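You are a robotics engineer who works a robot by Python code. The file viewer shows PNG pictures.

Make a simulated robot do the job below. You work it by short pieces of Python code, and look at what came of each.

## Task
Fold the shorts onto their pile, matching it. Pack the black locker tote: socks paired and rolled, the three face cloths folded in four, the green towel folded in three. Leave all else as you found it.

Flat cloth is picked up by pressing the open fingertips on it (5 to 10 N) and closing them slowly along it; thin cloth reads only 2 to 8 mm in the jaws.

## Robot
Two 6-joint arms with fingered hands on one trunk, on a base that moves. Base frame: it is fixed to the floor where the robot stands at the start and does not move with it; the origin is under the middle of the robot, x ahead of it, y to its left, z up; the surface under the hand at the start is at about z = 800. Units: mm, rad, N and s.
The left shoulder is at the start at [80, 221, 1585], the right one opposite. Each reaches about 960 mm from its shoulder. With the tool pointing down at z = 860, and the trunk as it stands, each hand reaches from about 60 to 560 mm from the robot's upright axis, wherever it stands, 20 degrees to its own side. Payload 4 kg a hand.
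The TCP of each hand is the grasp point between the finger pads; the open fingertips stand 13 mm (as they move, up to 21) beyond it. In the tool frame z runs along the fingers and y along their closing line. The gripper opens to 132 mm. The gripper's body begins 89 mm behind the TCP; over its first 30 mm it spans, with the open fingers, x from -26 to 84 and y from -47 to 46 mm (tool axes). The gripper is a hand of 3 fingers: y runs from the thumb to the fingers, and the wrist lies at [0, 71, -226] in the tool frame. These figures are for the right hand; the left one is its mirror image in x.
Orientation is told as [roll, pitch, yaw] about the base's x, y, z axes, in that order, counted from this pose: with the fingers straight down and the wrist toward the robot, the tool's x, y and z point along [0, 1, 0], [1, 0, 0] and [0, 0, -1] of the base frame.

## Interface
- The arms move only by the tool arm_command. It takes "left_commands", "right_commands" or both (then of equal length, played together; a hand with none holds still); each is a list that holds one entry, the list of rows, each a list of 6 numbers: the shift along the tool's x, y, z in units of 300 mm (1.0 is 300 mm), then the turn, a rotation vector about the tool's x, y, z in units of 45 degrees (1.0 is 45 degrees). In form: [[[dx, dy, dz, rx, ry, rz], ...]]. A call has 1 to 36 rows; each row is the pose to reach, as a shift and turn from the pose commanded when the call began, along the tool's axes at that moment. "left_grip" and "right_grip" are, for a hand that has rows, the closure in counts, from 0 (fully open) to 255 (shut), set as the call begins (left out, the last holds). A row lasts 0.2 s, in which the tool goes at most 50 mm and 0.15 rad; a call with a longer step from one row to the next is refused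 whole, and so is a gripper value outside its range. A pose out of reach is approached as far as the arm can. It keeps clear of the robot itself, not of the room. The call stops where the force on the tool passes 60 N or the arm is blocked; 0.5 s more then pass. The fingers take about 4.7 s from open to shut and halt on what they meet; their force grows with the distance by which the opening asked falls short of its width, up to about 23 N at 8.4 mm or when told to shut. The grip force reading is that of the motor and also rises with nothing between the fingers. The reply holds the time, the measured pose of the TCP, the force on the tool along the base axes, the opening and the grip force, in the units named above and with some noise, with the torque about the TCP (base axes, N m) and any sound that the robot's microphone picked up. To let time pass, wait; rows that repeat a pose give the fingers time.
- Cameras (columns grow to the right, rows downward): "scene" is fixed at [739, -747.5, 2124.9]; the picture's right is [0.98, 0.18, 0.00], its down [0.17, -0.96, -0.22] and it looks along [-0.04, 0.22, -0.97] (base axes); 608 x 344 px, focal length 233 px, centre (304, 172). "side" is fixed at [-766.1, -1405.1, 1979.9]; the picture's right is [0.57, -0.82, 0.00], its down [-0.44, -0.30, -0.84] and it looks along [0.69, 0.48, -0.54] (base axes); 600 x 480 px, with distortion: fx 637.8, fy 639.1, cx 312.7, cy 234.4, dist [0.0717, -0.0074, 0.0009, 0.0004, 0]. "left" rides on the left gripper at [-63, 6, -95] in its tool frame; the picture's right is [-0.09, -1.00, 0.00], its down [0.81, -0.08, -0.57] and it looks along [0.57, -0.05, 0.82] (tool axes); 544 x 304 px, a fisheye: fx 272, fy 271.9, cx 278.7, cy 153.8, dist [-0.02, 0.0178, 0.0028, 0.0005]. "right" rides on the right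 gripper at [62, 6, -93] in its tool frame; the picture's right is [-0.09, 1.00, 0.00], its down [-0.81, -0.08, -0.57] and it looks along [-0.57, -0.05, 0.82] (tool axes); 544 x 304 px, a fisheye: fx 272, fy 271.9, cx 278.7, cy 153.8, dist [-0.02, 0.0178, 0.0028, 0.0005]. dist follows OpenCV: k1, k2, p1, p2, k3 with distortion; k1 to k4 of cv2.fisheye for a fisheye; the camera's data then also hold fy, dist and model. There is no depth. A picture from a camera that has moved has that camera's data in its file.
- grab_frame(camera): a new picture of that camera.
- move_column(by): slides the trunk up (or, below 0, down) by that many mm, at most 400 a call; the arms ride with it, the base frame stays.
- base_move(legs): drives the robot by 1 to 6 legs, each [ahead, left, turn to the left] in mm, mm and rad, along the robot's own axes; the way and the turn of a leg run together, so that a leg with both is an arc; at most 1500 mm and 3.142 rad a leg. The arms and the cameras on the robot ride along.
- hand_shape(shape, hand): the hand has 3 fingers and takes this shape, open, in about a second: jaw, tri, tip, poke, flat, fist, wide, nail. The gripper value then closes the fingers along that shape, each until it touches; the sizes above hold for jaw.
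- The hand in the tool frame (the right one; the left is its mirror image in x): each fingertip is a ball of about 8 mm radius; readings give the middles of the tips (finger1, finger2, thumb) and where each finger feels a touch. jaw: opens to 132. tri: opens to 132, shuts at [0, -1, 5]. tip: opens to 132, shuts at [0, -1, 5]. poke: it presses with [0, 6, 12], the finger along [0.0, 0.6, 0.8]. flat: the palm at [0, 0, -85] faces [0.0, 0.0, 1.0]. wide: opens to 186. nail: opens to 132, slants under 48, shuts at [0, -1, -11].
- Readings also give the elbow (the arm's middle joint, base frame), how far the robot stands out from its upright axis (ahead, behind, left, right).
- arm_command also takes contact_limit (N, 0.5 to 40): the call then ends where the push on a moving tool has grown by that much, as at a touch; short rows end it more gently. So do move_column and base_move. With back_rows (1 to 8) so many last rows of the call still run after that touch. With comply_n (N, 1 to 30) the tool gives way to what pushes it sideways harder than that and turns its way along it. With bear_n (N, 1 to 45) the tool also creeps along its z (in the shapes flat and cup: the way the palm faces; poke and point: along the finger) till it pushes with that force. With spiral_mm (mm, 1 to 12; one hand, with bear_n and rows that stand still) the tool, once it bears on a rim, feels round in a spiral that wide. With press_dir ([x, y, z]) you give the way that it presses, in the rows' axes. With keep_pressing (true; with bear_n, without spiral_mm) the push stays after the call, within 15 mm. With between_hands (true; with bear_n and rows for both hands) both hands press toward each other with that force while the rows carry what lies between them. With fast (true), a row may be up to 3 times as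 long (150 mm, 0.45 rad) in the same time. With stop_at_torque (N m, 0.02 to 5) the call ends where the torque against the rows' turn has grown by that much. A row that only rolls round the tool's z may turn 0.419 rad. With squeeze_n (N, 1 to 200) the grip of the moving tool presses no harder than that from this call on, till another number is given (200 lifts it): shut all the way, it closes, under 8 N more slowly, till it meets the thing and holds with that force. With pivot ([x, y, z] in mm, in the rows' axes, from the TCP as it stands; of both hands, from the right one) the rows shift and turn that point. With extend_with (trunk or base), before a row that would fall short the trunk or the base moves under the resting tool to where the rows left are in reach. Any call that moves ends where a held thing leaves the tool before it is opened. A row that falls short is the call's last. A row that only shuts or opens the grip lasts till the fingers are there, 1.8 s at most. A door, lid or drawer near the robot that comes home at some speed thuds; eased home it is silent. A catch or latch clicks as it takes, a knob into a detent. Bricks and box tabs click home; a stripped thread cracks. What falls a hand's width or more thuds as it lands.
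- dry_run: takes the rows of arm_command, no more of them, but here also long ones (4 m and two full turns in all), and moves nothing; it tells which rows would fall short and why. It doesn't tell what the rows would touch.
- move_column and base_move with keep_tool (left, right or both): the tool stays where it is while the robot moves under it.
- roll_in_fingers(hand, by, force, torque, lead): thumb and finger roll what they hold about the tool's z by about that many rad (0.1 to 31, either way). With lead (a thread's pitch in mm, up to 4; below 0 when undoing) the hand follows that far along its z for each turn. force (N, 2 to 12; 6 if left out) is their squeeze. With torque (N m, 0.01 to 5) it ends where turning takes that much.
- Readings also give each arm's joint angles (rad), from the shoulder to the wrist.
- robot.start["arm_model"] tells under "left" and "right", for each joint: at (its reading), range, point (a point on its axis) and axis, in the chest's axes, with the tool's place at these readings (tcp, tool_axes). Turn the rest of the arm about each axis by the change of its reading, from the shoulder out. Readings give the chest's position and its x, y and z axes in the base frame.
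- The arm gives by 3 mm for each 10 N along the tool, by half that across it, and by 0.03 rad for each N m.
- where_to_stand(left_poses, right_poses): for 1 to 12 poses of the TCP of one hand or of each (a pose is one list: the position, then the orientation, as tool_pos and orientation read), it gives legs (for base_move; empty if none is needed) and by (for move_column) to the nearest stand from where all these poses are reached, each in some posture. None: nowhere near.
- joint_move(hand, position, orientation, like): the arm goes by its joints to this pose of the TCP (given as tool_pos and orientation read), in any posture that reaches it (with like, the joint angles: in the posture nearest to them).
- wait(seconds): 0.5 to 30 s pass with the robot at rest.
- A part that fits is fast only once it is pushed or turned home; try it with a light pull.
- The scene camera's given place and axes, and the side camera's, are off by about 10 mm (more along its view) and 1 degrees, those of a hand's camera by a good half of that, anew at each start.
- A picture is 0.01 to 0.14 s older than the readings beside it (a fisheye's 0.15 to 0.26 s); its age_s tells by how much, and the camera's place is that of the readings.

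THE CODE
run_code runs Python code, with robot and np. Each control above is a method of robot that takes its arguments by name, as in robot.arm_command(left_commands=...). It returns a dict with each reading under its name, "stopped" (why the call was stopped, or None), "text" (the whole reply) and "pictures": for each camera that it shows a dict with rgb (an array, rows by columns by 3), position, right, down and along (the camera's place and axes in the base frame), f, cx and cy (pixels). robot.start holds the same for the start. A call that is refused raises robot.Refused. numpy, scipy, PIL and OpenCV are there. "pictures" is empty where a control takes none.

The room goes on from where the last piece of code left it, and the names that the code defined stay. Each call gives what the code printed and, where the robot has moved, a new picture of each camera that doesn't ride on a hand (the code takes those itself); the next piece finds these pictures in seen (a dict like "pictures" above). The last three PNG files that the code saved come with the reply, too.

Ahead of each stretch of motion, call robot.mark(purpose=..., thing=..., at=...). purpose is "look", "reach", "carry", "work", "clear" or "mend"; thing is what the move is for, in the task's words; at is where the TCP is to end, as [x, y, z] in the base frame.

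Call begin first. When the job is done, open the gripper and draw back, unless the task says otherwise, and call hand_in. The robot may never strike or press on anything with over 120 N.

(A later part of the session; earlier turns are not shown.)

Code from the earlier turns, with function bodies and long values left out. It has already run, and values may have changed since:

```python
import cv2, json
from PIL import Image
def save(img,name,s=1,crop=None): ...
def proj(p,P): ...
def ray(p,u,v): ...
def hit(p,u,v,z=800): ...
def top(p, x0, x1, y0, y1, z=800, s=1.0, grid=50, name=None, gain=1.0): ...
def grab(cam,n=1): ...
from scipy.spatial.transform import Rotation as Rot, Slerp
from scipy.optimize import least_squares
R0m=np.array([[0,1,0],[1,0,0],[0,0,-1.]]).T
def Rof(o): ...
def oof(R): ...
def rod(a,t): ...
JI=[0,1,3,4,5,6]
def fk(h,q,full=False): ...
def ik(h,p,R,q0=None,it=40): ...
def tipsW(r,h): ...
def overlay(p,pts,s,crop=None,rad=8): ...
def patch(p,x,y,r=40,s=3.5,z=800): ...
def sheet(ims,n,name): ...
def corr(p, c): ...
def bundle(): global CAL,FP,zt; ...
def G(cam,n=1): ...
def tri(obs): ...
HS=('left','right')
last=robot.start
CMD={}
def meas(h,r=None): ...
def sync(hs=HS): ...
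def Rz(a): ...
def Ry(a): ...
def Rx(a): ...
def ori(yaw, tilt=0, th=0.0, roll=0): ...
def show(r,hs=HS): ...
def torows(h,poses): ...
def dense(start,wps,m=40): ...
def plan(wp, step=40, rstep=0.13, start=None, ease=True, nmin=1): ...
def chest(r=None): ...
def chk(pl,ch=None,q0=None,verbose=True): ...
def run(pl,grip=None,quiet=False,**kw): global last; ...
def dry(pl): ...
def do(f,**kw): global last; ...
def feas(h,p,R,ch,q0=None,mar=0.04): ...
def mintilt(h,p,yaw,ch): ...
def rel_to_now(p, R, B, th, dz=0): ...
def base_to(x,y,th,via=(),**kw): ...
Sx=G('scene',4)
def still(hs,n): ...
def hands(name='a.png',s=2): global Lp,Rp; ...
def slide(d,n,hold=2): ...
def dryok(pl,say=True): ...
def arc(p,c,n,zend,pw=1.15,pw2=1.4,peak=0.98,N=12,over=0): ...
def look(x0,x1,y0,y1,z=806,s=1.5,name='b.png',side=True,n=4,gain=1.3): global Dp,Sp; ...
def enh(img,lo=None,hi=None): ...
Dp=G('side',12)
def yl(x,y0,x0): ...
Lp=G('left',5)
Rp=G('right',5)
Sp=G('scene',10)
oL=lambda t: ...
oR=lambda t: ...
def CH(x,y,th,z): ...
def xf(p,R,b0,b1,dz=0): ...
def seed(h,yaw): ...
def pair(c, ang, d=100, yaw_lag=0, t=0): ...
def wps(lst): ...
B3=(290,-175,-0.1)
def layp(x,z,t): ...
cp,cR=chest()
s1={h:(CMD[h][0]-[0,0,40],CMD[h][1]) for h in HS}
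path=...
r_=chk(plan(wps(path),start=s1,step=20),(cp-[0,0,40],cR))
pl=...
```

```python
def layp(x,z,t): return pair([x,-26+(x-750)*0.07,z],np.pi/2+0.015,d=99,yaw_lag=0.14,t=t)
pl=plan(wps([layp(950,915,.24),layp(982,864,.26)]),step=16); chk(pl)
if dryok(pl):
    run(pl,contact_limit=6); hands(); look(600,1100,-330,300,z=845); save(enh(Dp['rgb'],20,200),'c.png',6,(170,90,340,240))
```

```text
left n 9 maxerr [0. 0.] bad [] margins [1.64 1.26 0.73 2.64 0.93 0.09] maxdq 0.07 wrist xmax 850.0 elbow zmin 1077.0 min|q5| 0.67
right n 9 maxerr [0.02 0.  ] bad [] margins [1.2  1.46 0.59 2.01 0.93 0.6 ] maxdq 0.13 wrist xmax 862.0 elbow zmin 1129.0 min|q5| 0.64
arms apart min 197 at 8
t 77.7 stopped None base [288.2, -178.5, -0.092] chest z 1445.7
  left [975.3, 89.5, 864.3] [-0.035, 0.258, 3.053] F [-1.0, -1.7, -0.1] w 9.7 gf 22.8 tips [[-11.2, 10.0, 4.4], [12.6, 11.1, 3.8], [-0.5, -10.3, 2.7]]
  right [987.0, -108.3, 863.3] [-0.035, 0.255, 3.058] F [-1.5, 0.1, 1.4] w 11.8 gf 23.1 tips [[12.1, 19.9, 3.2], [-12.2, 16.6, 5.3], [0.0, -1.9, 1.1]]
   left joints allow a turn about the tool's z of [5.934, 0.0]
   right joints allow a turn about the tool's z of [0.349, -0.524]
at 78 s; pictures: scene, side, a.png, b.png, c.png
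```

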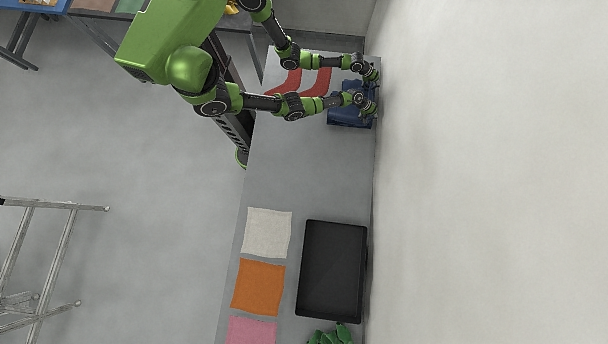

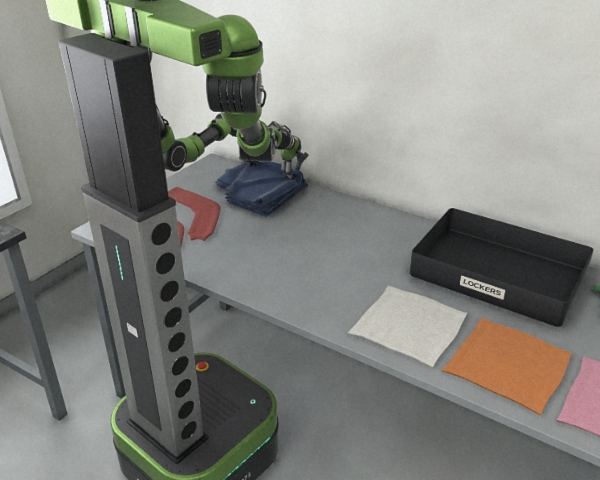

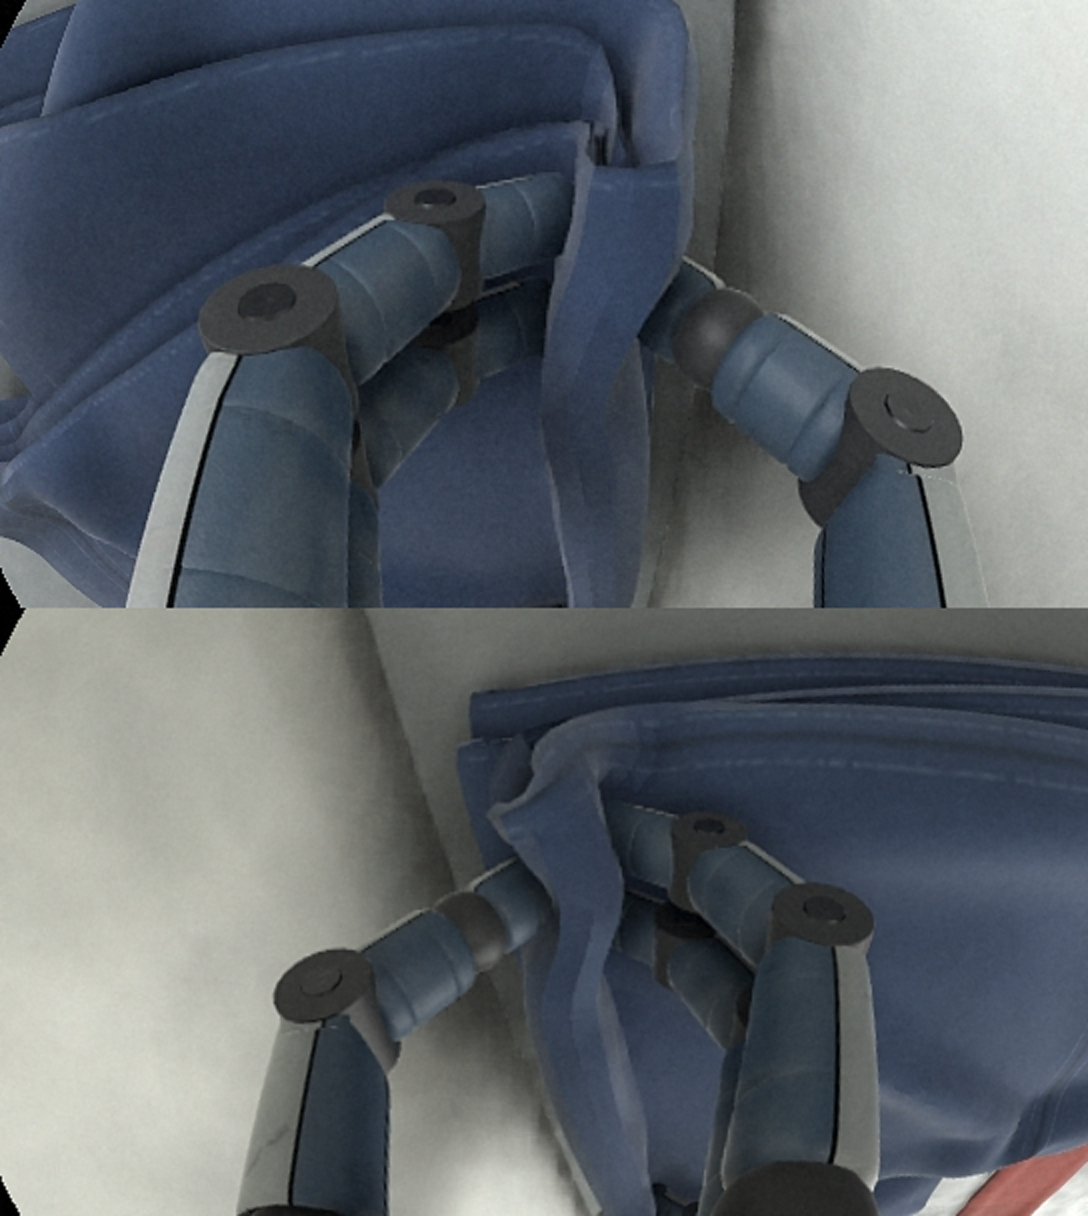

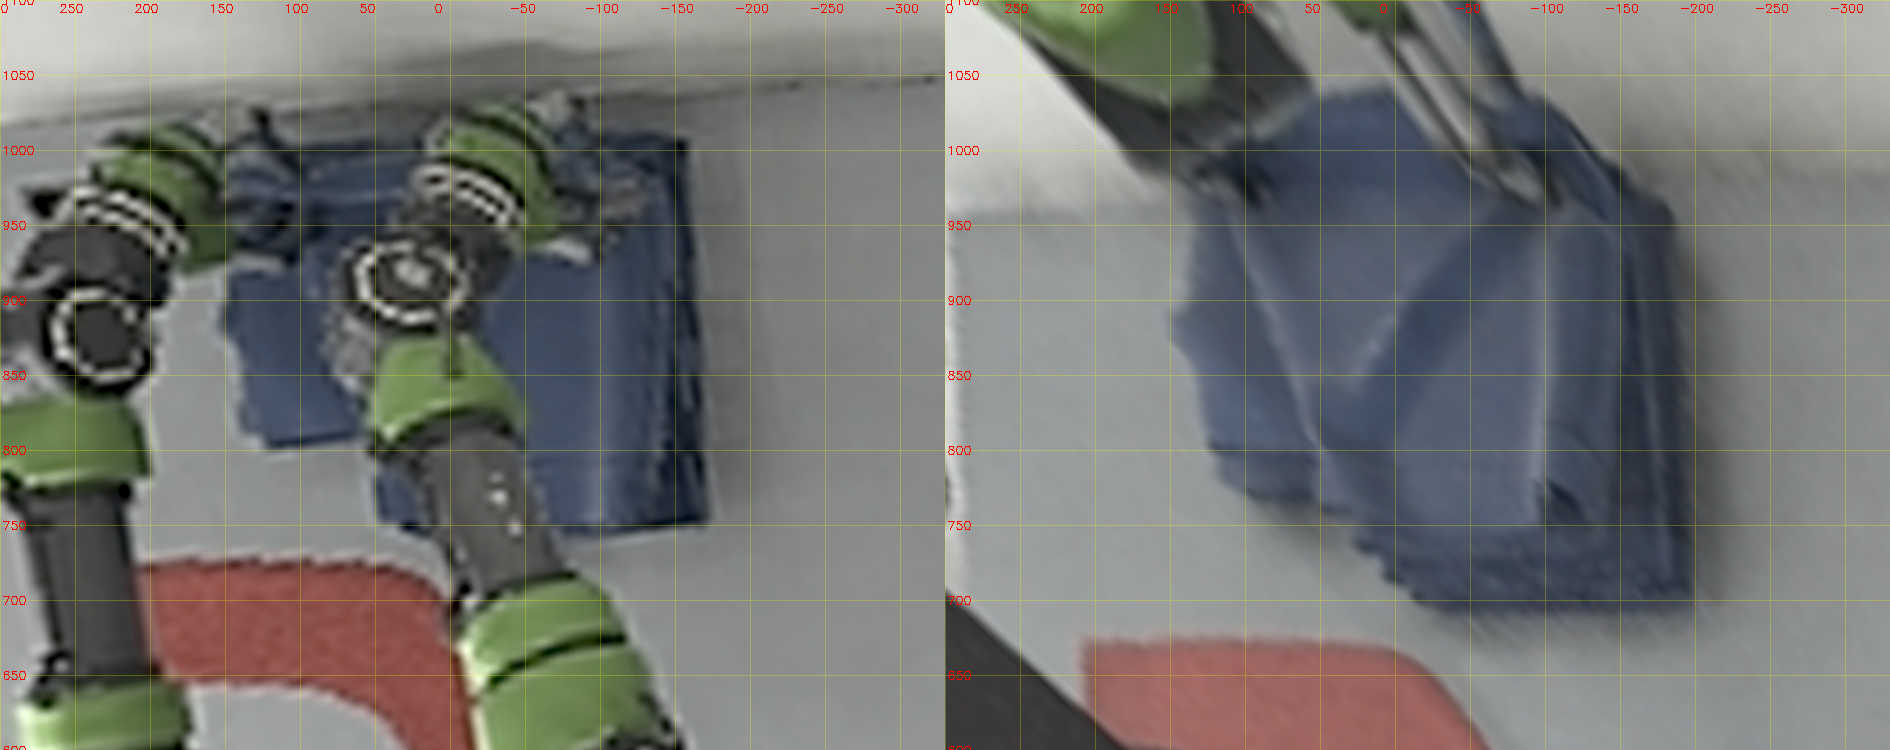

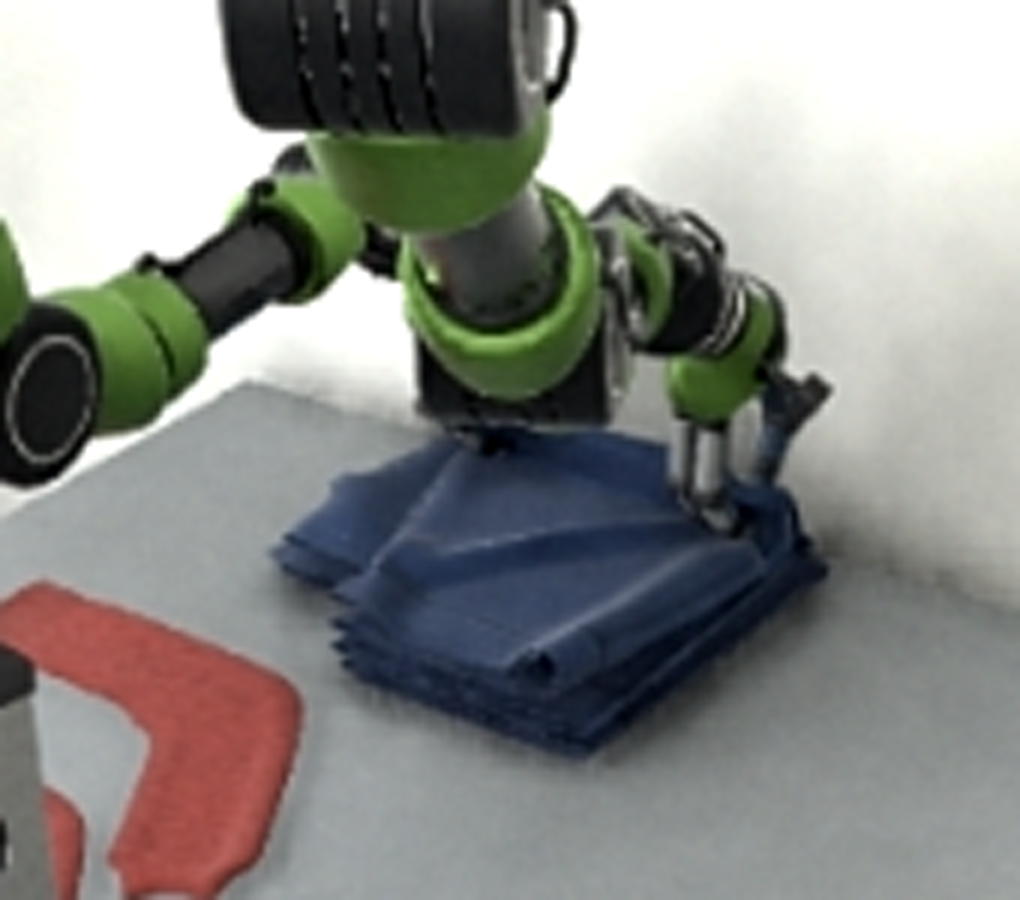

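```python
robot.mark(purpose='clear',thing='shorts',at=[960,-108,950])
a=slide({h:[-3,0,2] for h in HS},5,0)
b=plan({h:[(a[h][-1][0]+[-1,0,45],a[h][-1][1]),(a[h][-1][0]+[-25,0,85],a[h][-1][1])] for h in HS},step=18,start={h:a[h][-1] for h in HS})
pl={h:a[h]+b[h] for h in HS}
if dryok(pl):
    run(pl,grip={'left':186,'right':186}); hands(); look(600,1100,-330,300,z=845); save(enh(Dp['rgb'],20,200),'c.png',6,(170,90,340,240))
```

```text
t 81.9 stopped None base [288.3, -178.5, -0.092] chest z 1445.7
  left [947.1, 88.2, 951.0] [-0.035, 0.258, 3.054] F [-0.2, -0.4, -1.4] w 35.3 gf 0.0 tips [[-12.0, 25.6, 6.3], [12.7, 26.4, 5.4], [-0.7, -26.9, 4.2]]
  right [958.8, -110.4, 949.9] [-0.035, 0.257, 3.058] F [0.0, -0.3, -0.4] w 36.2 gf 0.0 tips [[12.1, 25.9, 4.4], [-12.6, 26.0, 3.9], [-0.3, -27.2, 4.4]]
   left joints allow a turn about the tool's z of [1.92, 0.0]
   right joints allow a turn about the tool's z of [1.571, -0.349]
at 82 s; pictures: scene, side, a.png, b.png, c.png
```

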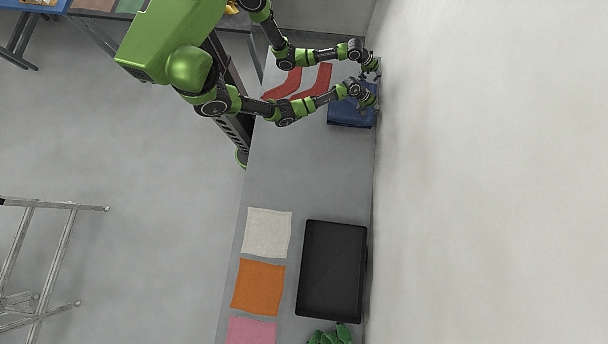

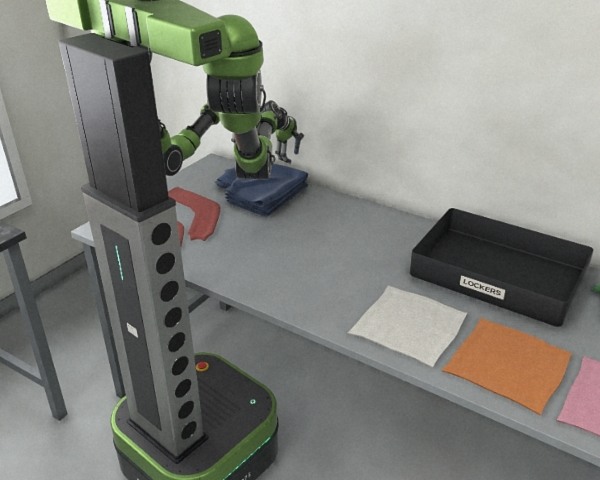

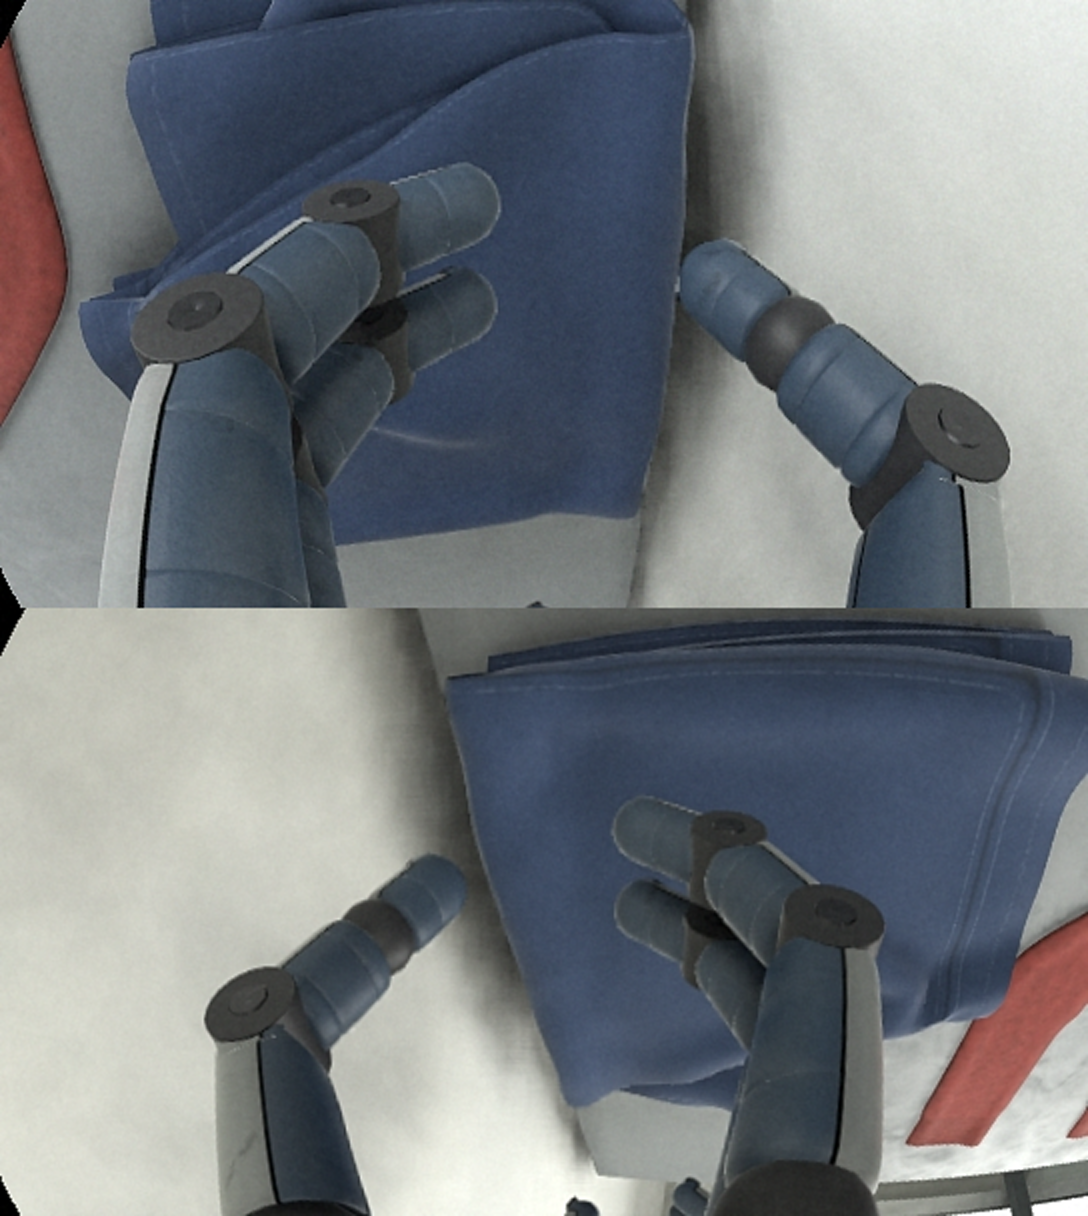

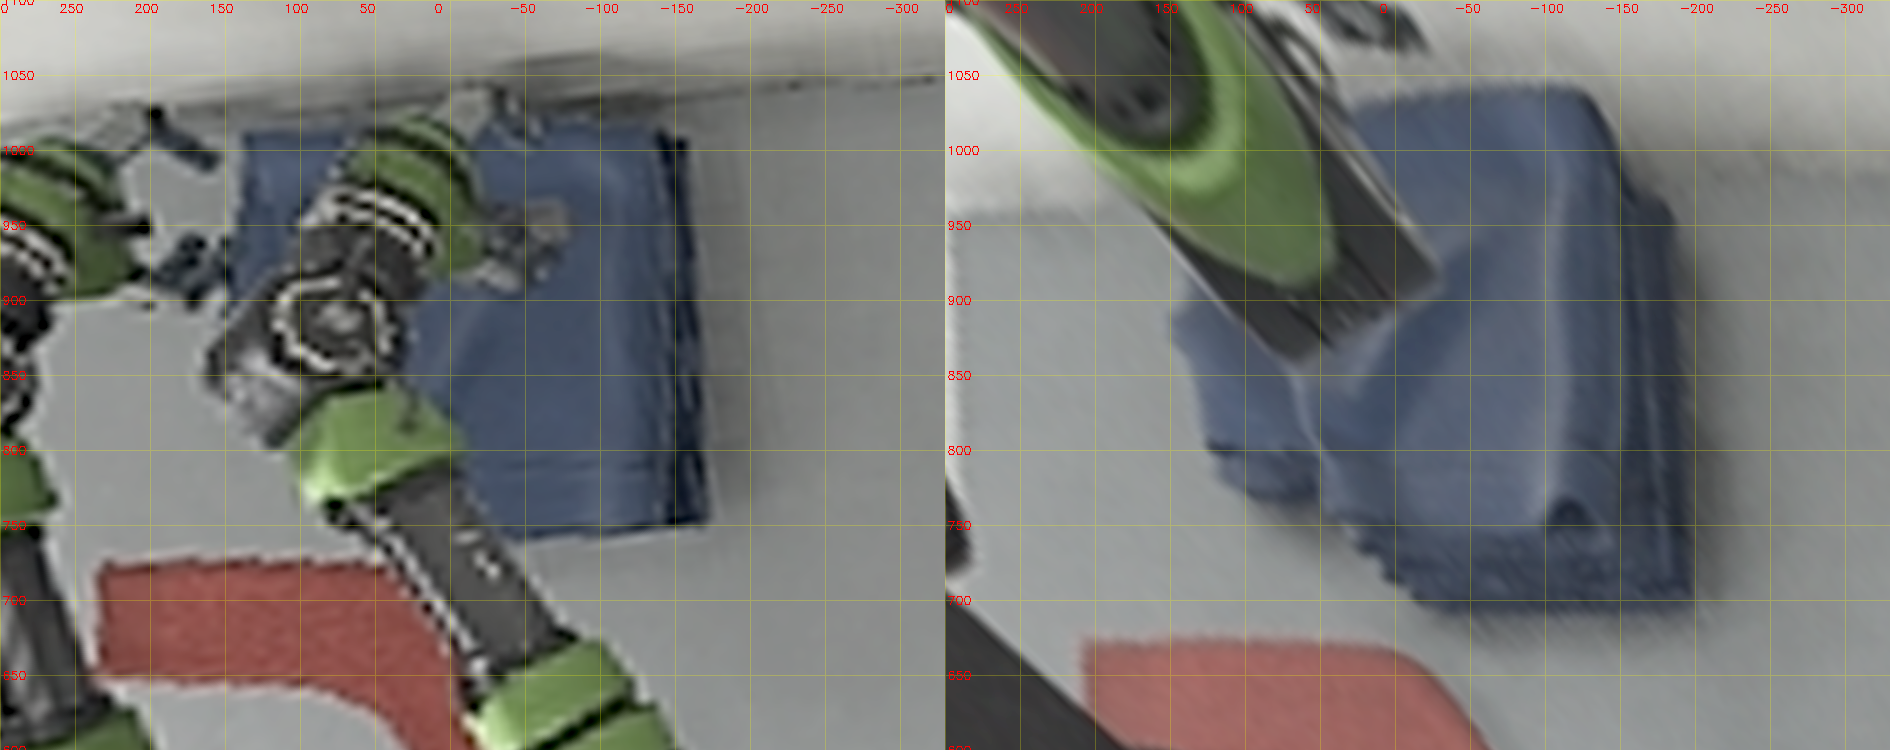

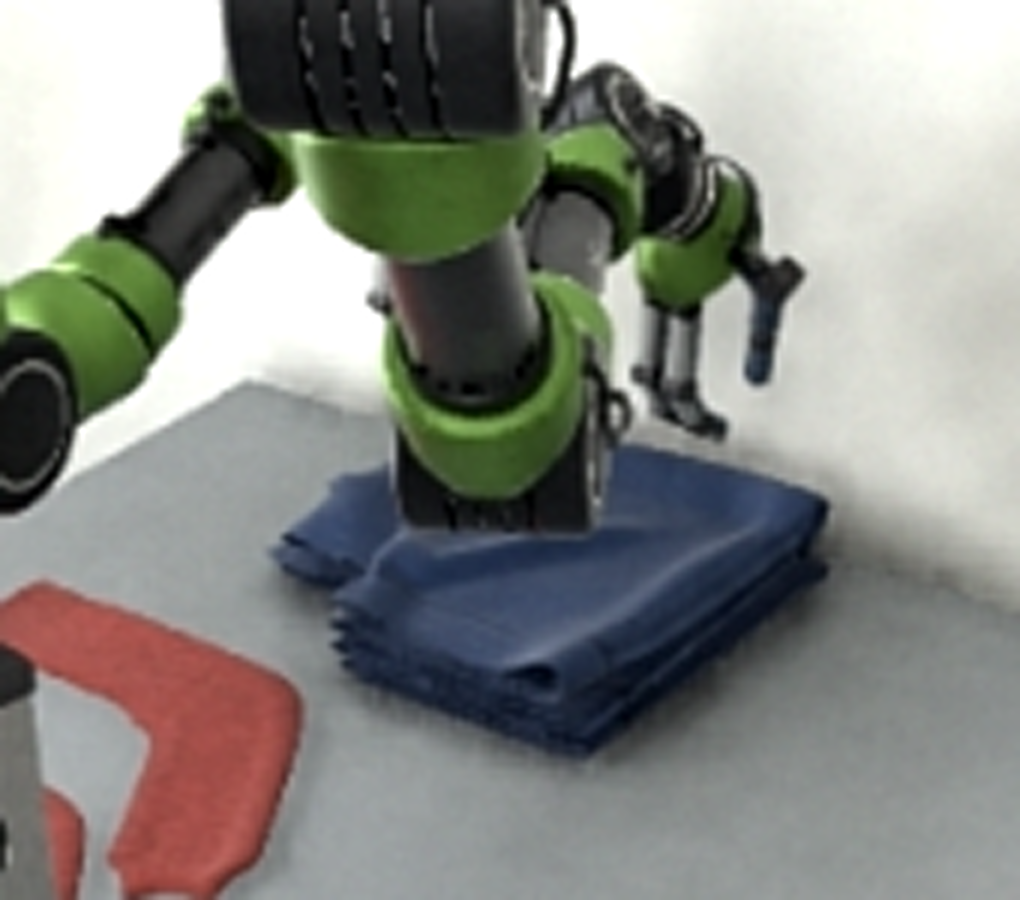

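```python
def redmask(im):
    f=im.astype(float); return ((f[...,0]-f[...,1])>30).astype(np.uint8)
Sx2=Sx
im=top(Sx2,280,780,-130,330,z=805,s=2,grid=0); m=redmask(im)
n,lab,stats,cen=cv2.connectedComponentsWithStats(m)
ids=np.argsort(-stats[1:,4])[:2]+1
def px2w(uv,x1,y1,s): uv=np.array(uv,float); return np.stack([x1-uv[...,1]/s,y1-uv[...,0]/s],-1)
SK=[]
for i in ids:
    c=max(cv2.findContours((lab==i).astype(np.uint8),cv2.RETR_EXTERNAL,cv2.CHAIN_APPROX_NONE)[0],key=len)[:,0]
    SK.append(px2w(c,780,330,2))
SK.sort(key=lambda c:c[:,0].mean()); near,far=SK
from scipy.spatial import cKDTree
T=cKDTree(near)
def tf(v,P): return (P-far.mean(0))@Rz(v[2])[:2,:2].T+v[:2]
s=least_squares(lambda v:T.query(tf(v,far[::5]))[0],[*near.mean(0),0]); SV=s.x; print(SV,np.sqrt(np.mean(s.fun**2)))
im=top(Sx2,280,780,-130,330,z=805,s=2)
for P in tf(SV,far)[::6]: cv2.circle(im,(int((330-P[1])*2),int((780-P[0])*2)),1,(0,0,255),-1)
gC=np.array([685,232.]); gT=np.array([528,-37.])
for P in list(tf(SV,np.array([gC,gT])))+[gC,gT]: cv2.circle(im,(int((330-P[1])*2),int((780-P[0])*2)),5,(0,255,0),-1); print(P)
Image.fromarray(im).save('a.png')
def rollR(ua,tilt):
    # thumb ahead along u (angle ua); tilt>0: wrist leans ahead
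    return Rz(ua)@Ry(tilt)@Rz(np.pi)@R0m
for B,cz in (((20,-130,0),1500),((20,-200,0),1500),((60,-200,0.2),1500),((0,-130,0),1420)):
    print(B,cz)
    for p,ua in (((340,-56),.66),((440,20),.75),((490,110),1.45),((490,240),1.6)):
        pl={'left':[(np.array([*p,835.]),rollR(ua,t)) for t in np.linspace(0.8,-0.8,9)]}
        chk(pl,CH(*B,cz),{'left':seed('left',-1.9)})
```

```text
[456.21351677  93.96219207   0.08808803] 0.5776398823084925
[493.24311457 240.72421864]
[360.516888   -41.04474484]
[685. 232.]
[528. -37.]
(20, -130, 0) 1500
left n 9 maxerr [0.02 0.  ] bad [] margins [0.57 0.87 0.79 1.53 0.13 0.74] maxdq 0.22 wrist xmax 429.0 elbow zmin 1123.0 min|q5| 1.38
left n 9 maxerr [0.02 0.  ] bad [] margins [1.02 0.96 0.92 1.37 0.45 0.59] maxdq 0.24 wrist xmax 522.0 elbow zmin 1123.0 min|q5| 1.24
left n 9 maxerr [0. 0.] bad [] margins [1.39 1.19 0.68 1.55 0.18 0.99] maxdq 0.31 wrist xmax 504.0 elbow zmin 1127.0 min|q5| 1.44
left n 9 maxerr [0. 0.] bad [] margins [1.28 1.23 0.75 1.45 0.32 0.86] maxdq 0.27 wrist xmax 496.0 elbow zmin 1130.0 min|q5| 1.38
(20, -200, 0) 1500
left n 9 maxerr [0. 0.] bad [] margins [0.66 0.74 0.72 1.5  0.21 0.54] maxdq 0.24 wrist xmax 429.0 elbow zmin 1123.0 min|q5| 1.26
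left n 9 maxerr [0. 0.] bad [] margins [1.22 0.87 0.87 1.28 0.52 0.43] maxdq 0.27 wrist xmax 522.0 elbow zmin 1124.0 min|q5| 1.07
left n 9 maxerr [0.01 0.  ] bad [] margins [1.41 1.18 0.84 1.45 0.3  0.84] maxdq 0.25 wrist xmax 504.0 elbow zmin 1127.0 min|q5| 1.38
left n 9 maxerr [0. 0.] bad [] margins [1.17 1.27 0.77 1.36 0.46 0.74] maxdq 0.25 wrist xmax 496.0 elbow zmin 1132.0 min|q5| 1.28
(60, -200, 0.2) 1500
left n 9 maxerr [0. 0.] bad [] margins [0.47 0.77 0.74 1.49 0.21 0.57] maxdq 0.24 wrist xmax 429.0 elbow zmin 1123.0 min|q5| 1.28
left n 9 maxerr [0. 0.] bad [] margins [1.   0.89 0.89 1.29 0.53 0.45] maxdq 0.27 wrist xmax 522.0 elbow zmin 1123.0 min|q5| 1.1
left n 9 maxerr [0. 0.] bad [] margins [1.33 1.2  0.79 1.46 0.29 0.87] maxdq 0.26 wrist xmax 504.0 elbow zmin 1128.0 min|q5| 1.4
left n 9 maxerr [0. 0.] bad [] margins [1.39 1.28 0.74 1.37 0.44 0.76] maxdq 0.26 wrist xmax 496.0 elbow zmin 1133.0 min|q5| 1.3
(0, -130, 0) 1420
left n 9 maxerr [0.03 0.  ] bad [] margins [0.64 0.88 0.59 1.43 0.14 0.75] maxdq 0.22 wrist xmax 429.0 elbow zmin 1043.0 min|q5| 1.57
left n 9 maxerr [0.01 0.  ] bad [] margins [1.07 0.96 0.72 1.36 0.3  0.61] maxdq 0.23 wrist xmax 522.0 elbow zmin 1043.0 min|q5| 1.38
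left n 9 maxerr [0. 0.] bad [] margins [1.41 1.23 0.91 1.45 0.13 1.02] maxdq 0.21 wrist xmax 504.0 elbow zmin 1050.0 min|q5| 1.66
left n 9 maxerr [0.01 0.  ] bad [] margins [1.3  1.26 0.98 1.4  0.28 0.9 ] maxdq 0.21 wrist xmax 496.0 elbow zmin 1052.0 min|q5| 1.57
at 82 s; pictures: a.png
```

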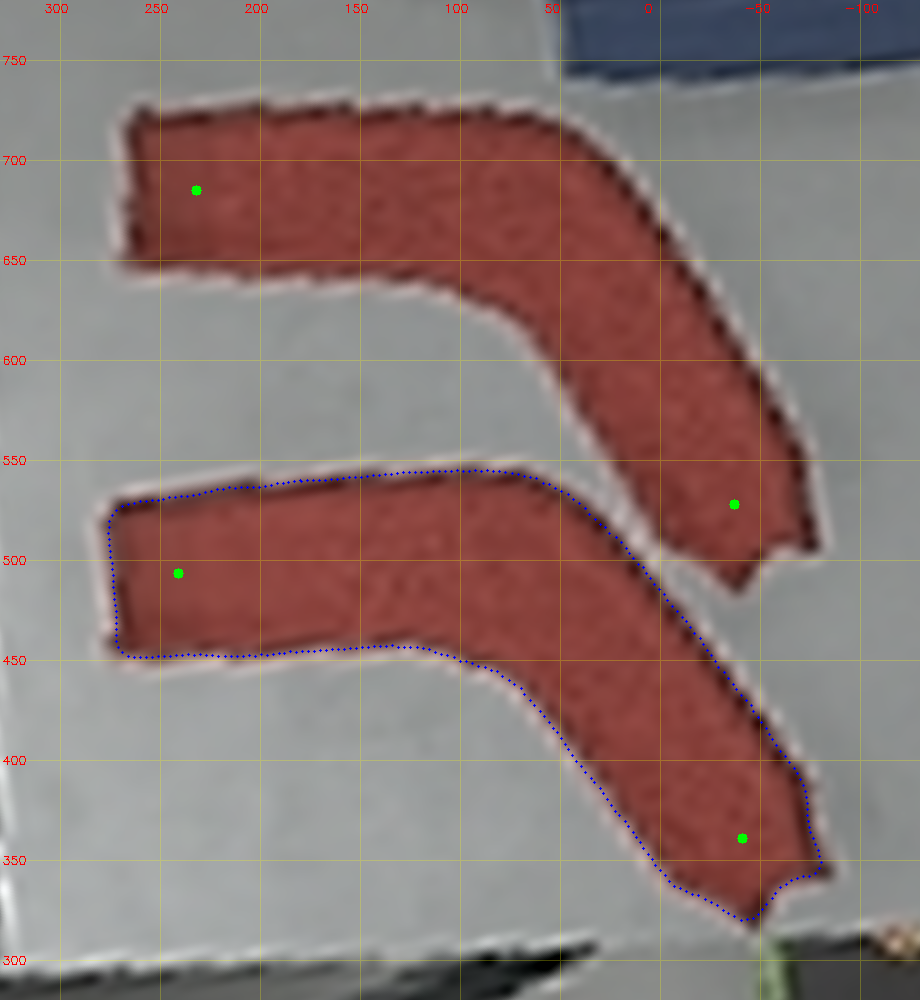

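```python
def jplan(goals,ch=None,q0=None,start=None,lift=0,N=10,step=45,rstep=0.145,seeds=None,mid=None):
    # orientation follows a straight line in the joints, the TCP a gently raised line
    cp,cR=ch or chest(); wp={}
    for h,(p,R) in goals.items():
        qa=np.array(last[h+'_joint angles'])[JI] if q0 is None else q0[h]; p0=(start or CMD)[h][0]; p=np.array(p,float)
        qb,e1,e2=ik(h,cR.T@(p-cp),cR.T@R,qa if not seeds or h not in seeds else seeds[h],it=80)
        if e1>1 or e2>.01: print('goal not reached',h,e1,e2)
        L=lift[h] if isinstance(lift,dict) else lift; w=[]
        for s in np.arange(1,N+1)/N:
            qm=qa+(qb-qa)*s; bump=4*s*(1-s)
            pp=p0+(p-p0)*s+np.array([0,0,L])*bump+(np.array(mid[h])*bump if mid and h in mid else 0)
            Rm=cR@fk(h,qm)[1]
            # keep the wrist joints of the joint line, but let the arm put the TCP on the path
            f=lambda v:fk(h,np.r_[v,qm[3:]])[0]-cR.T@(pp-cp)
            v=least_squares(f,qm[:3]).x; Rm=cR@fk(h,np.r_[v,qm[3:]])[1]
            w.append((pp,Rm))
        w[-1]=(p,R); wp[h]=w
    return plan(wp,step=step,rstep=rstep,start=start)
B4=(150,-100,0.0)
aF=0.56
goals={'left':(np.r_[gC,865],ori(-np.pi/2,0)),'right':(np.r_[gT,860],ori(aF,0))}
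b0=last['robot x, y, heading']; s0={h:xf(*CMD[h],b0,B4,90) for h in HS}; print({h:s0[h][0].round() for h in HS})
sd={'left':seed('left',-1.9),'right':np.array([-.5,.4,.8,0,-1.9,0])}
pl=jplan(goals,CH(*B4,1535),start=s0,seeds=sd,lift=20); r_=chk(pl,CH(*B4,1535))
print(np.array([np.r_[p,oof(R)] for p,R in pl['left'][::4]]).round(2))
```

```text
{'left': array([ 783.,  227., 1041.]), 'right': array([ 812.,   31., 1041.])}
goal not reached right 10.299969908532127 0.04365799038689615
left n 37 maxerr [0. 0.] bad [] margins [1.66 1.07 0.87 2.15 0.61 0.18] maxdq 0.14 wrist xmax 685.0 elbow zmin 1159.0 min|q5| 0.95
right n 37 maxerr [10.3   0.04] bad [35, 36] margins [1.15 1.27 0.99 2.26 0.   0.71] maxdq 0.1 wrist xmax 685.0 elbow zmin 1167.0 min|q5| 0.94
arms apart min 156 at 36
[[ 781.35  227.14 1039.76   -0.09    0.24    3.09]
 [ 771.4   227.64 1028.94   -0.47    0.03    2.68]
 [ 761.38  228.14 1016.37   -0.72   -0.31    2.33]
 [ 751.08  228.66 1001.67   -0.81   -0.71    1.98]
 [ 740.23  229.21  984.26   -0.57   -1.07    1.38]
 [ 728.68  229.79  963.56    0.3    -1.14    0.18]
 [ 716.64  230.4   939.59    0.68   -0.82   -0.56]
 [ 704.64  231.01  913.28    0.61   -0.44   -0.94]
 [ 693.55  231.57  886.81    0.35   -0.14   -1.27]
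 [ 685.    232.    865.      0.      0.     -1.57]]
at 82 s; pictures: none, as the robot has not moved
```

```python
def ori2(yaw,t): return Rz(yaw)@Ry(-t)@R0m   # tilt along the hand's own closing line
goals={'left':(np.r_[gC,865],ori(-np.pi/2,0)),'right':(np.r_[gT,860],ori2(aF,0.06))}
chk({'left':[(np.r_[gC,815],ori(-np.pi/2,0))],'right':[(np.r_[gT,815],ori(aF,0))]},CH(*B4,1555),sd)
robot.mark(purpose='reach',thing='socks',at=[528,-37,818])
do(robot.move_column,by=110)
base_to(*B4)
Sp=G('scene',4)
pl=jplan(goals,seeds=sd,lift=20); r_=chk(pl)
if dryok(pl):
    run(pl,grip={'left':180,'right':180}); hands(); look(280,1100,-230,330,z=805,side=False)
```

```text
left n 1 maxerr [0. 0.] bad [] margins [1.78 1.51 0.74 2.1  0.82 1.66] maxdq 0 wrist xmax 685.0 elbow zmin 1219.0 min|q5| 1.19
right n 1 maxerr [0.02 0.  ] bad [] margins [1.14 1.62 0.56 2.75 0.25 2.86] maxdq 0 wrist xmax 588.0 elbow zmin 1239.0 min|q5| 1.76
arms apart min 162 at 0
t 83.9 stopped None base [288.3, -178.5, -0.092] chest z 1555.1
  left [947.5, 88.6, 1060.3] [-0.035, 0.258, 3.054] F [-0.3, -0.3, -1.4] w 35.3 gf 0.0 tips [[-12.0, 25.6, 6.3], [12.7, 26.4, 5.4], [-0.7, -26.9, 4.2]]
  right [959.7, -109.5, 1059.9] [-0.035, 0.257, 3.058] F [0.0, -0.9, -0.4] w 36.2 gf 0.1 tips [[12.1, 25.9, 4.4], [-12.6, 26.0, 3.9], [-0.3, -27.2, 4.4]]
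t 86.3 stopped None base [152.8, -98.2, -0.005] chest z 1555.1
  left [783.0, 226.3, 1060.4] [-0.035, 0.257, -3.14] F [-0.6, -0.5, -1.4] w 35.3 gf 0.1 tips [[-12.0, 25.6, 6.3], [12.7, 26.4, 5.4], [-0.7, -26.9, 4.2]]
  right [813.1, 29.7, 1059.4] [-0.035, 0.255, -3.136] F [-0.4, -0.1, 0.3] w 36.2 gf 0.0 tips [[12.1, 25.9, 4.4], [-12.6, 26.0, 3.9], [-0.3, -27.2, 4.4]]
left n 36 maxerr [0.01 0.  ] bad [] margins [1.66 1.06 0.84 2.15 0.65 0.17] maxdq 0.14 wrist xmax 685.0 elbow zmin 1178.0 min|q5| 0.95
right n 36 maxerr [0. 0.] bad [] margins [1.14 1.26 1.02 2.27 0.04 0.7 ] maxdq 0.08 wrist xmax 686.0 elbow zmin 1186.0 min|q5| 0.95
arms apart min 165 at 35
left hand would fall short: row 23, 24, 25, 26, 27, 28, 29, 30, 31, 32, 33, 34, 35, 36 (row 23: joint 6 at its end (1 is at the shoulder); short by 4.0 mm and 2.88 rad; another posture of the arm reaches the last pose; with extend_with the robot looks for a place from which the rows are in reach)
at 86 s; pictures: scene, side
```

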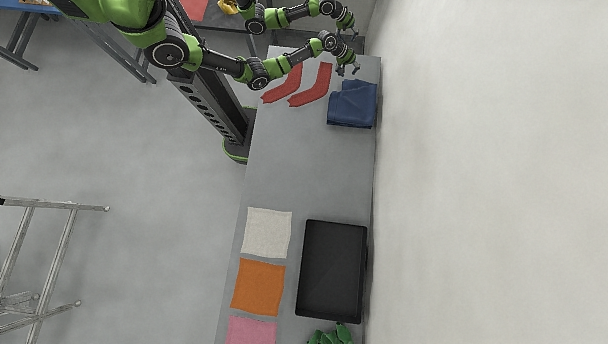

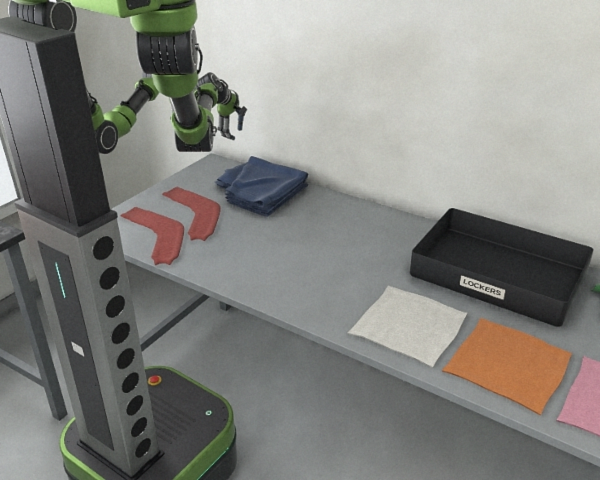

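```python
def torows(h,poses):
    p0,R0_=CMD[h]; out=[]; pv=np.zeros(3)
    for p,R in poses:
        v=Rot.from_matrix(R0_.T@R).as_rotvec(); n=np.linalg.norm(v)
        if n>1e-6:
            v2=v*(1-2*np.pi/n)
            if np.linalg.norm(v2-pv)<np.linalg.norm(v-pv): v=v2
        pv=v; out.append(list(map(float,np.r_[R0_.T@(p-p0)/300,v/(np.pi/4)])))
    return out
rw=np.array(torows('left',pl['left'])); print((np.linalg.norm(np.diff(rw[:,3:],axis=0),axis=1)*np.pi/4).max())
look(600,1100,-330,300,z=845); save(enh(Dp['rgb'],20,200),'c.png',8,(190,130,330,230))
if dryok(pl):
    run({h:pl[h][:20] for h in HS},grip={'left':180,'right':180},quiet=True); run({h:pl[h][20:] for h in HS}); hands()
```

```text
0.36187168459220276
t 95.2 stopped None base [152.7, -98.2, -0.005] chest z 1555.1
  left [684.8, 232.5, 864.7] [0.0, 0.0, -1.573] F [-0.1, 0.2, -0.4] w 38.2 gf 0.1 tips [[-12.1, 28.0, 5.9], [12.8, 27.3, 4.7], [-0.1, -29.6, 3.6]]
  right [527.0, -36.4, 860.2] [-0.002, -0.065, 0.562] F [-0.2, 0.5, -0.2] w 38.5 gf 0.1 tips [[12.1, 26.6, 5.1], [-12.3, 26.7, 4.3], [0.1, -29.5, 4.3]]
   left joints allow a turn about the tool's z of [1.222, -4.712]
   right joints allow a turn about the tool's z of [2.793, -3.142]
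at 95 s; pictures: scene, side, b.png, c.png, a.png
```

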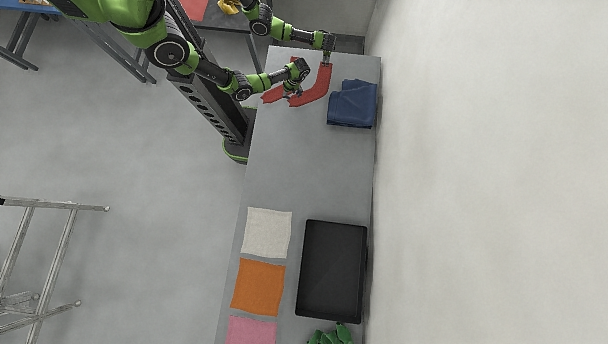

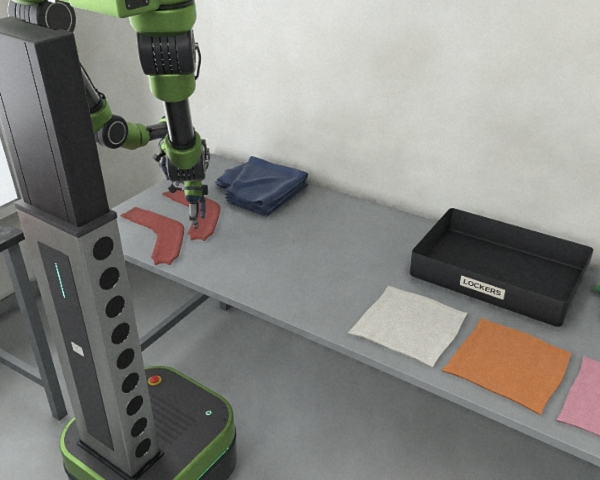

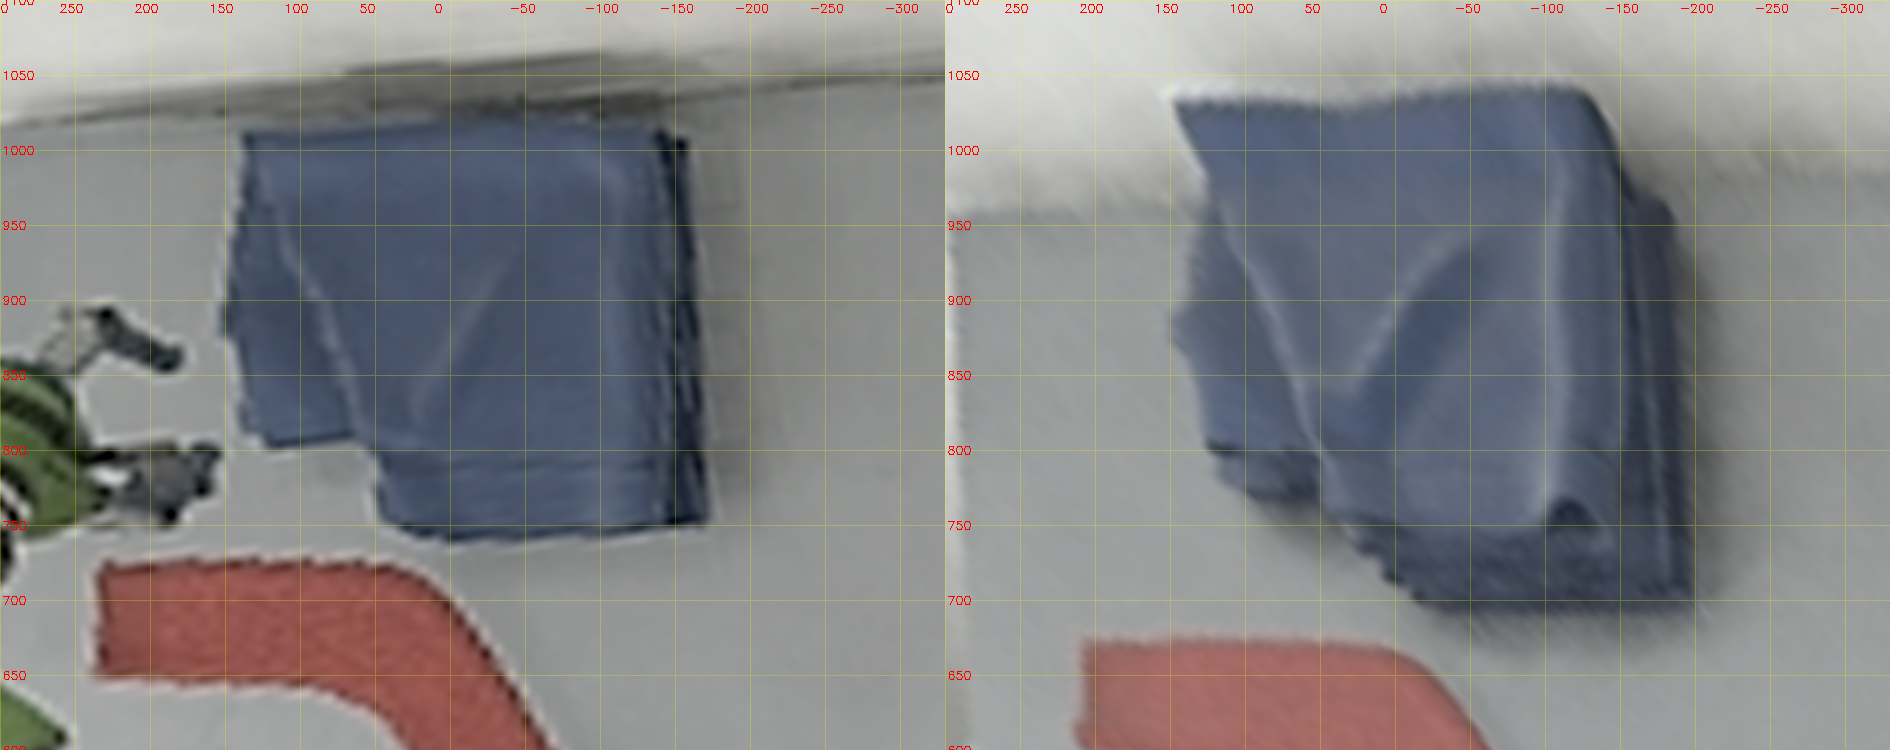

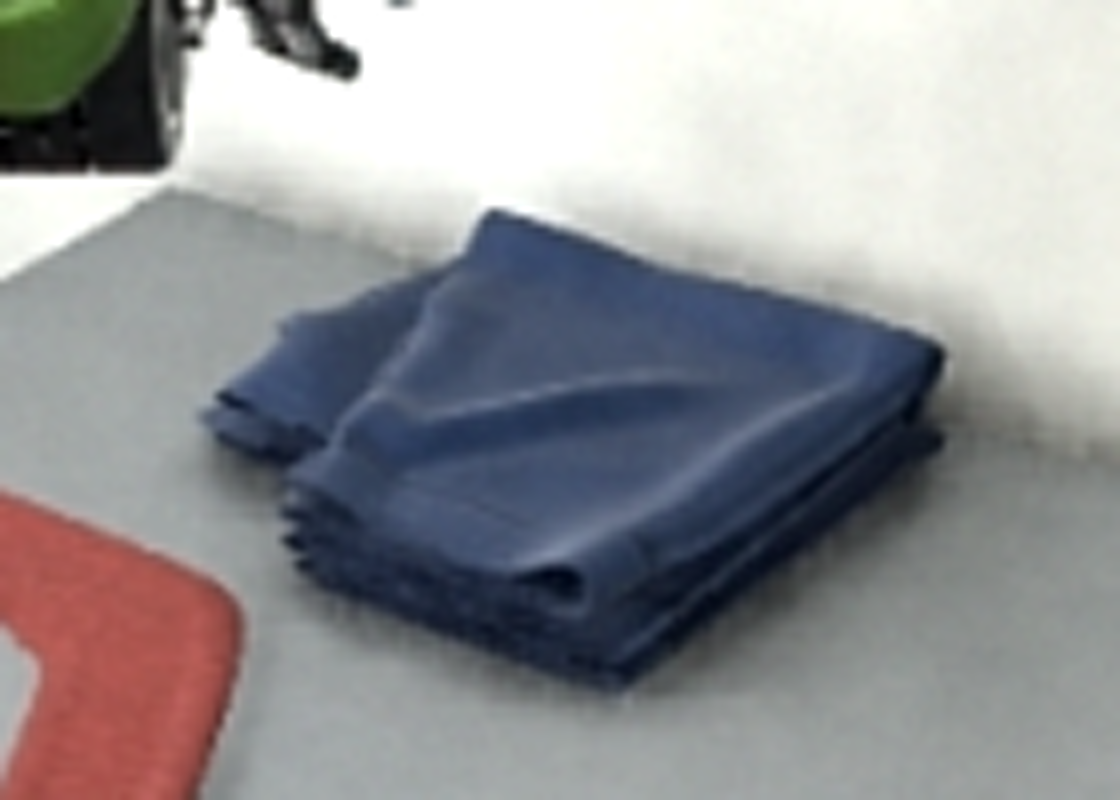

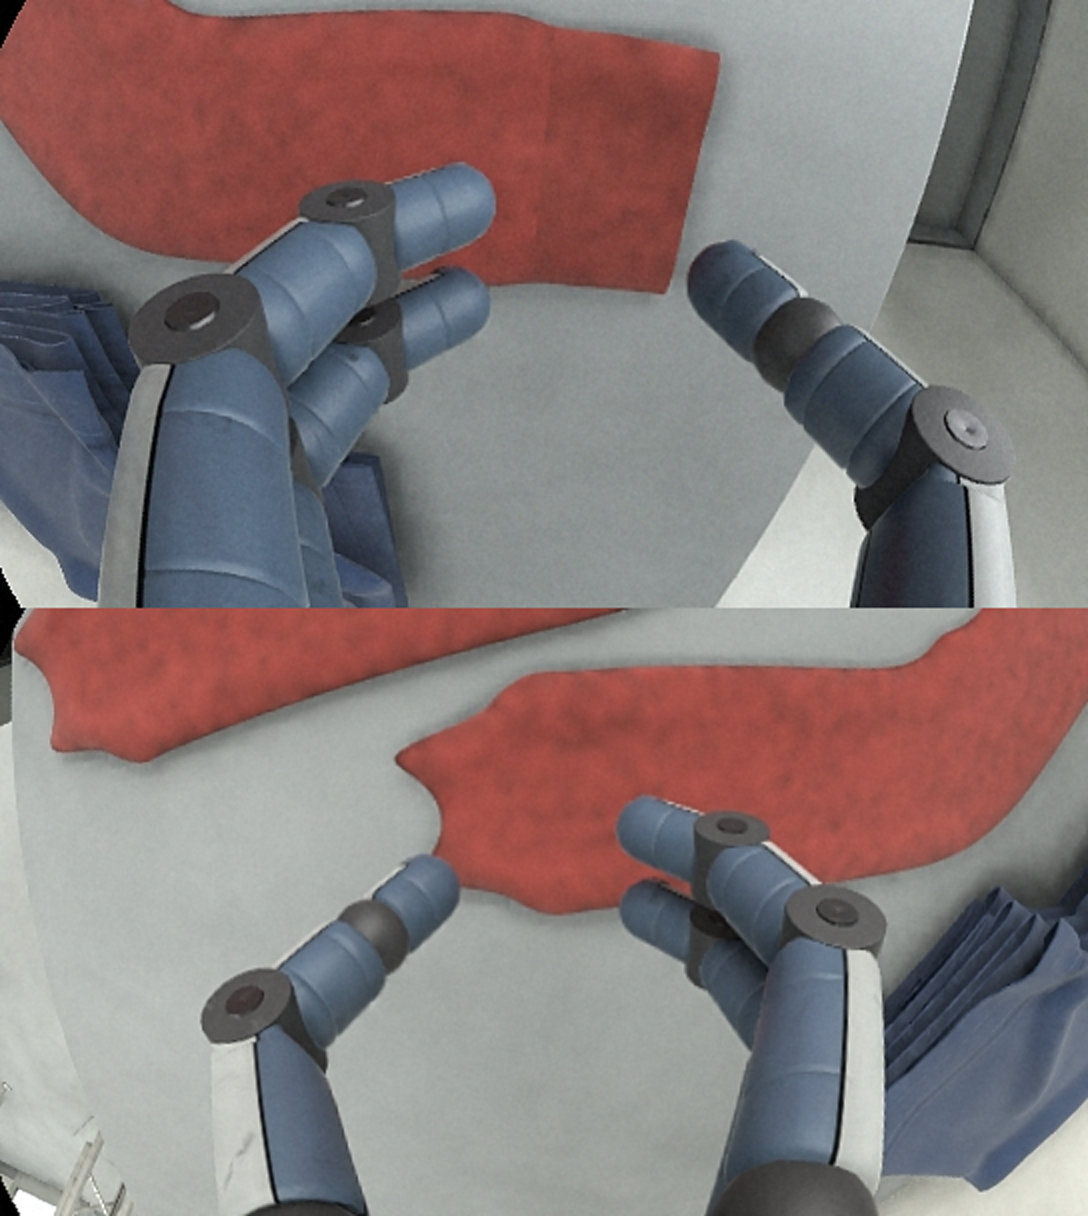

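```python
def dots(im,pts,x1,y1,s,col=(0,255,0),r=4):
    for P in pts: cv2.circle(im,(int(round((y1-P[1])*s)),int(round((x1-P[0])*s))),r,col,-1)
    return im
a=top(Lp,600,780,60,320,z=805,s=3); dots(a,far[::8],780,320,3,(0,0,255),1); dots(a,[gC+[0,28],gC+[12,-28],gC+[-12,-28]],780,320,3)
u=np.array([np.cos(aF),np.sin(aF)]);v=np.array([-u[1],u[0]])
b=top(Rp,440,620,-130,130,z=805,s=3); dots(b,far[::8],620,130,3,(0,0,255),1);dots(b,near[::8],620,130,3,(0,0,255),1); dots(b,[gT-28*u,gT+28*u+12*v,gT+28*u-12*v],620,130,3)
Image.fromarray(np.hstack([a,b])).save('a.png')
```

```text
at 95 s; pictures: a.png
```

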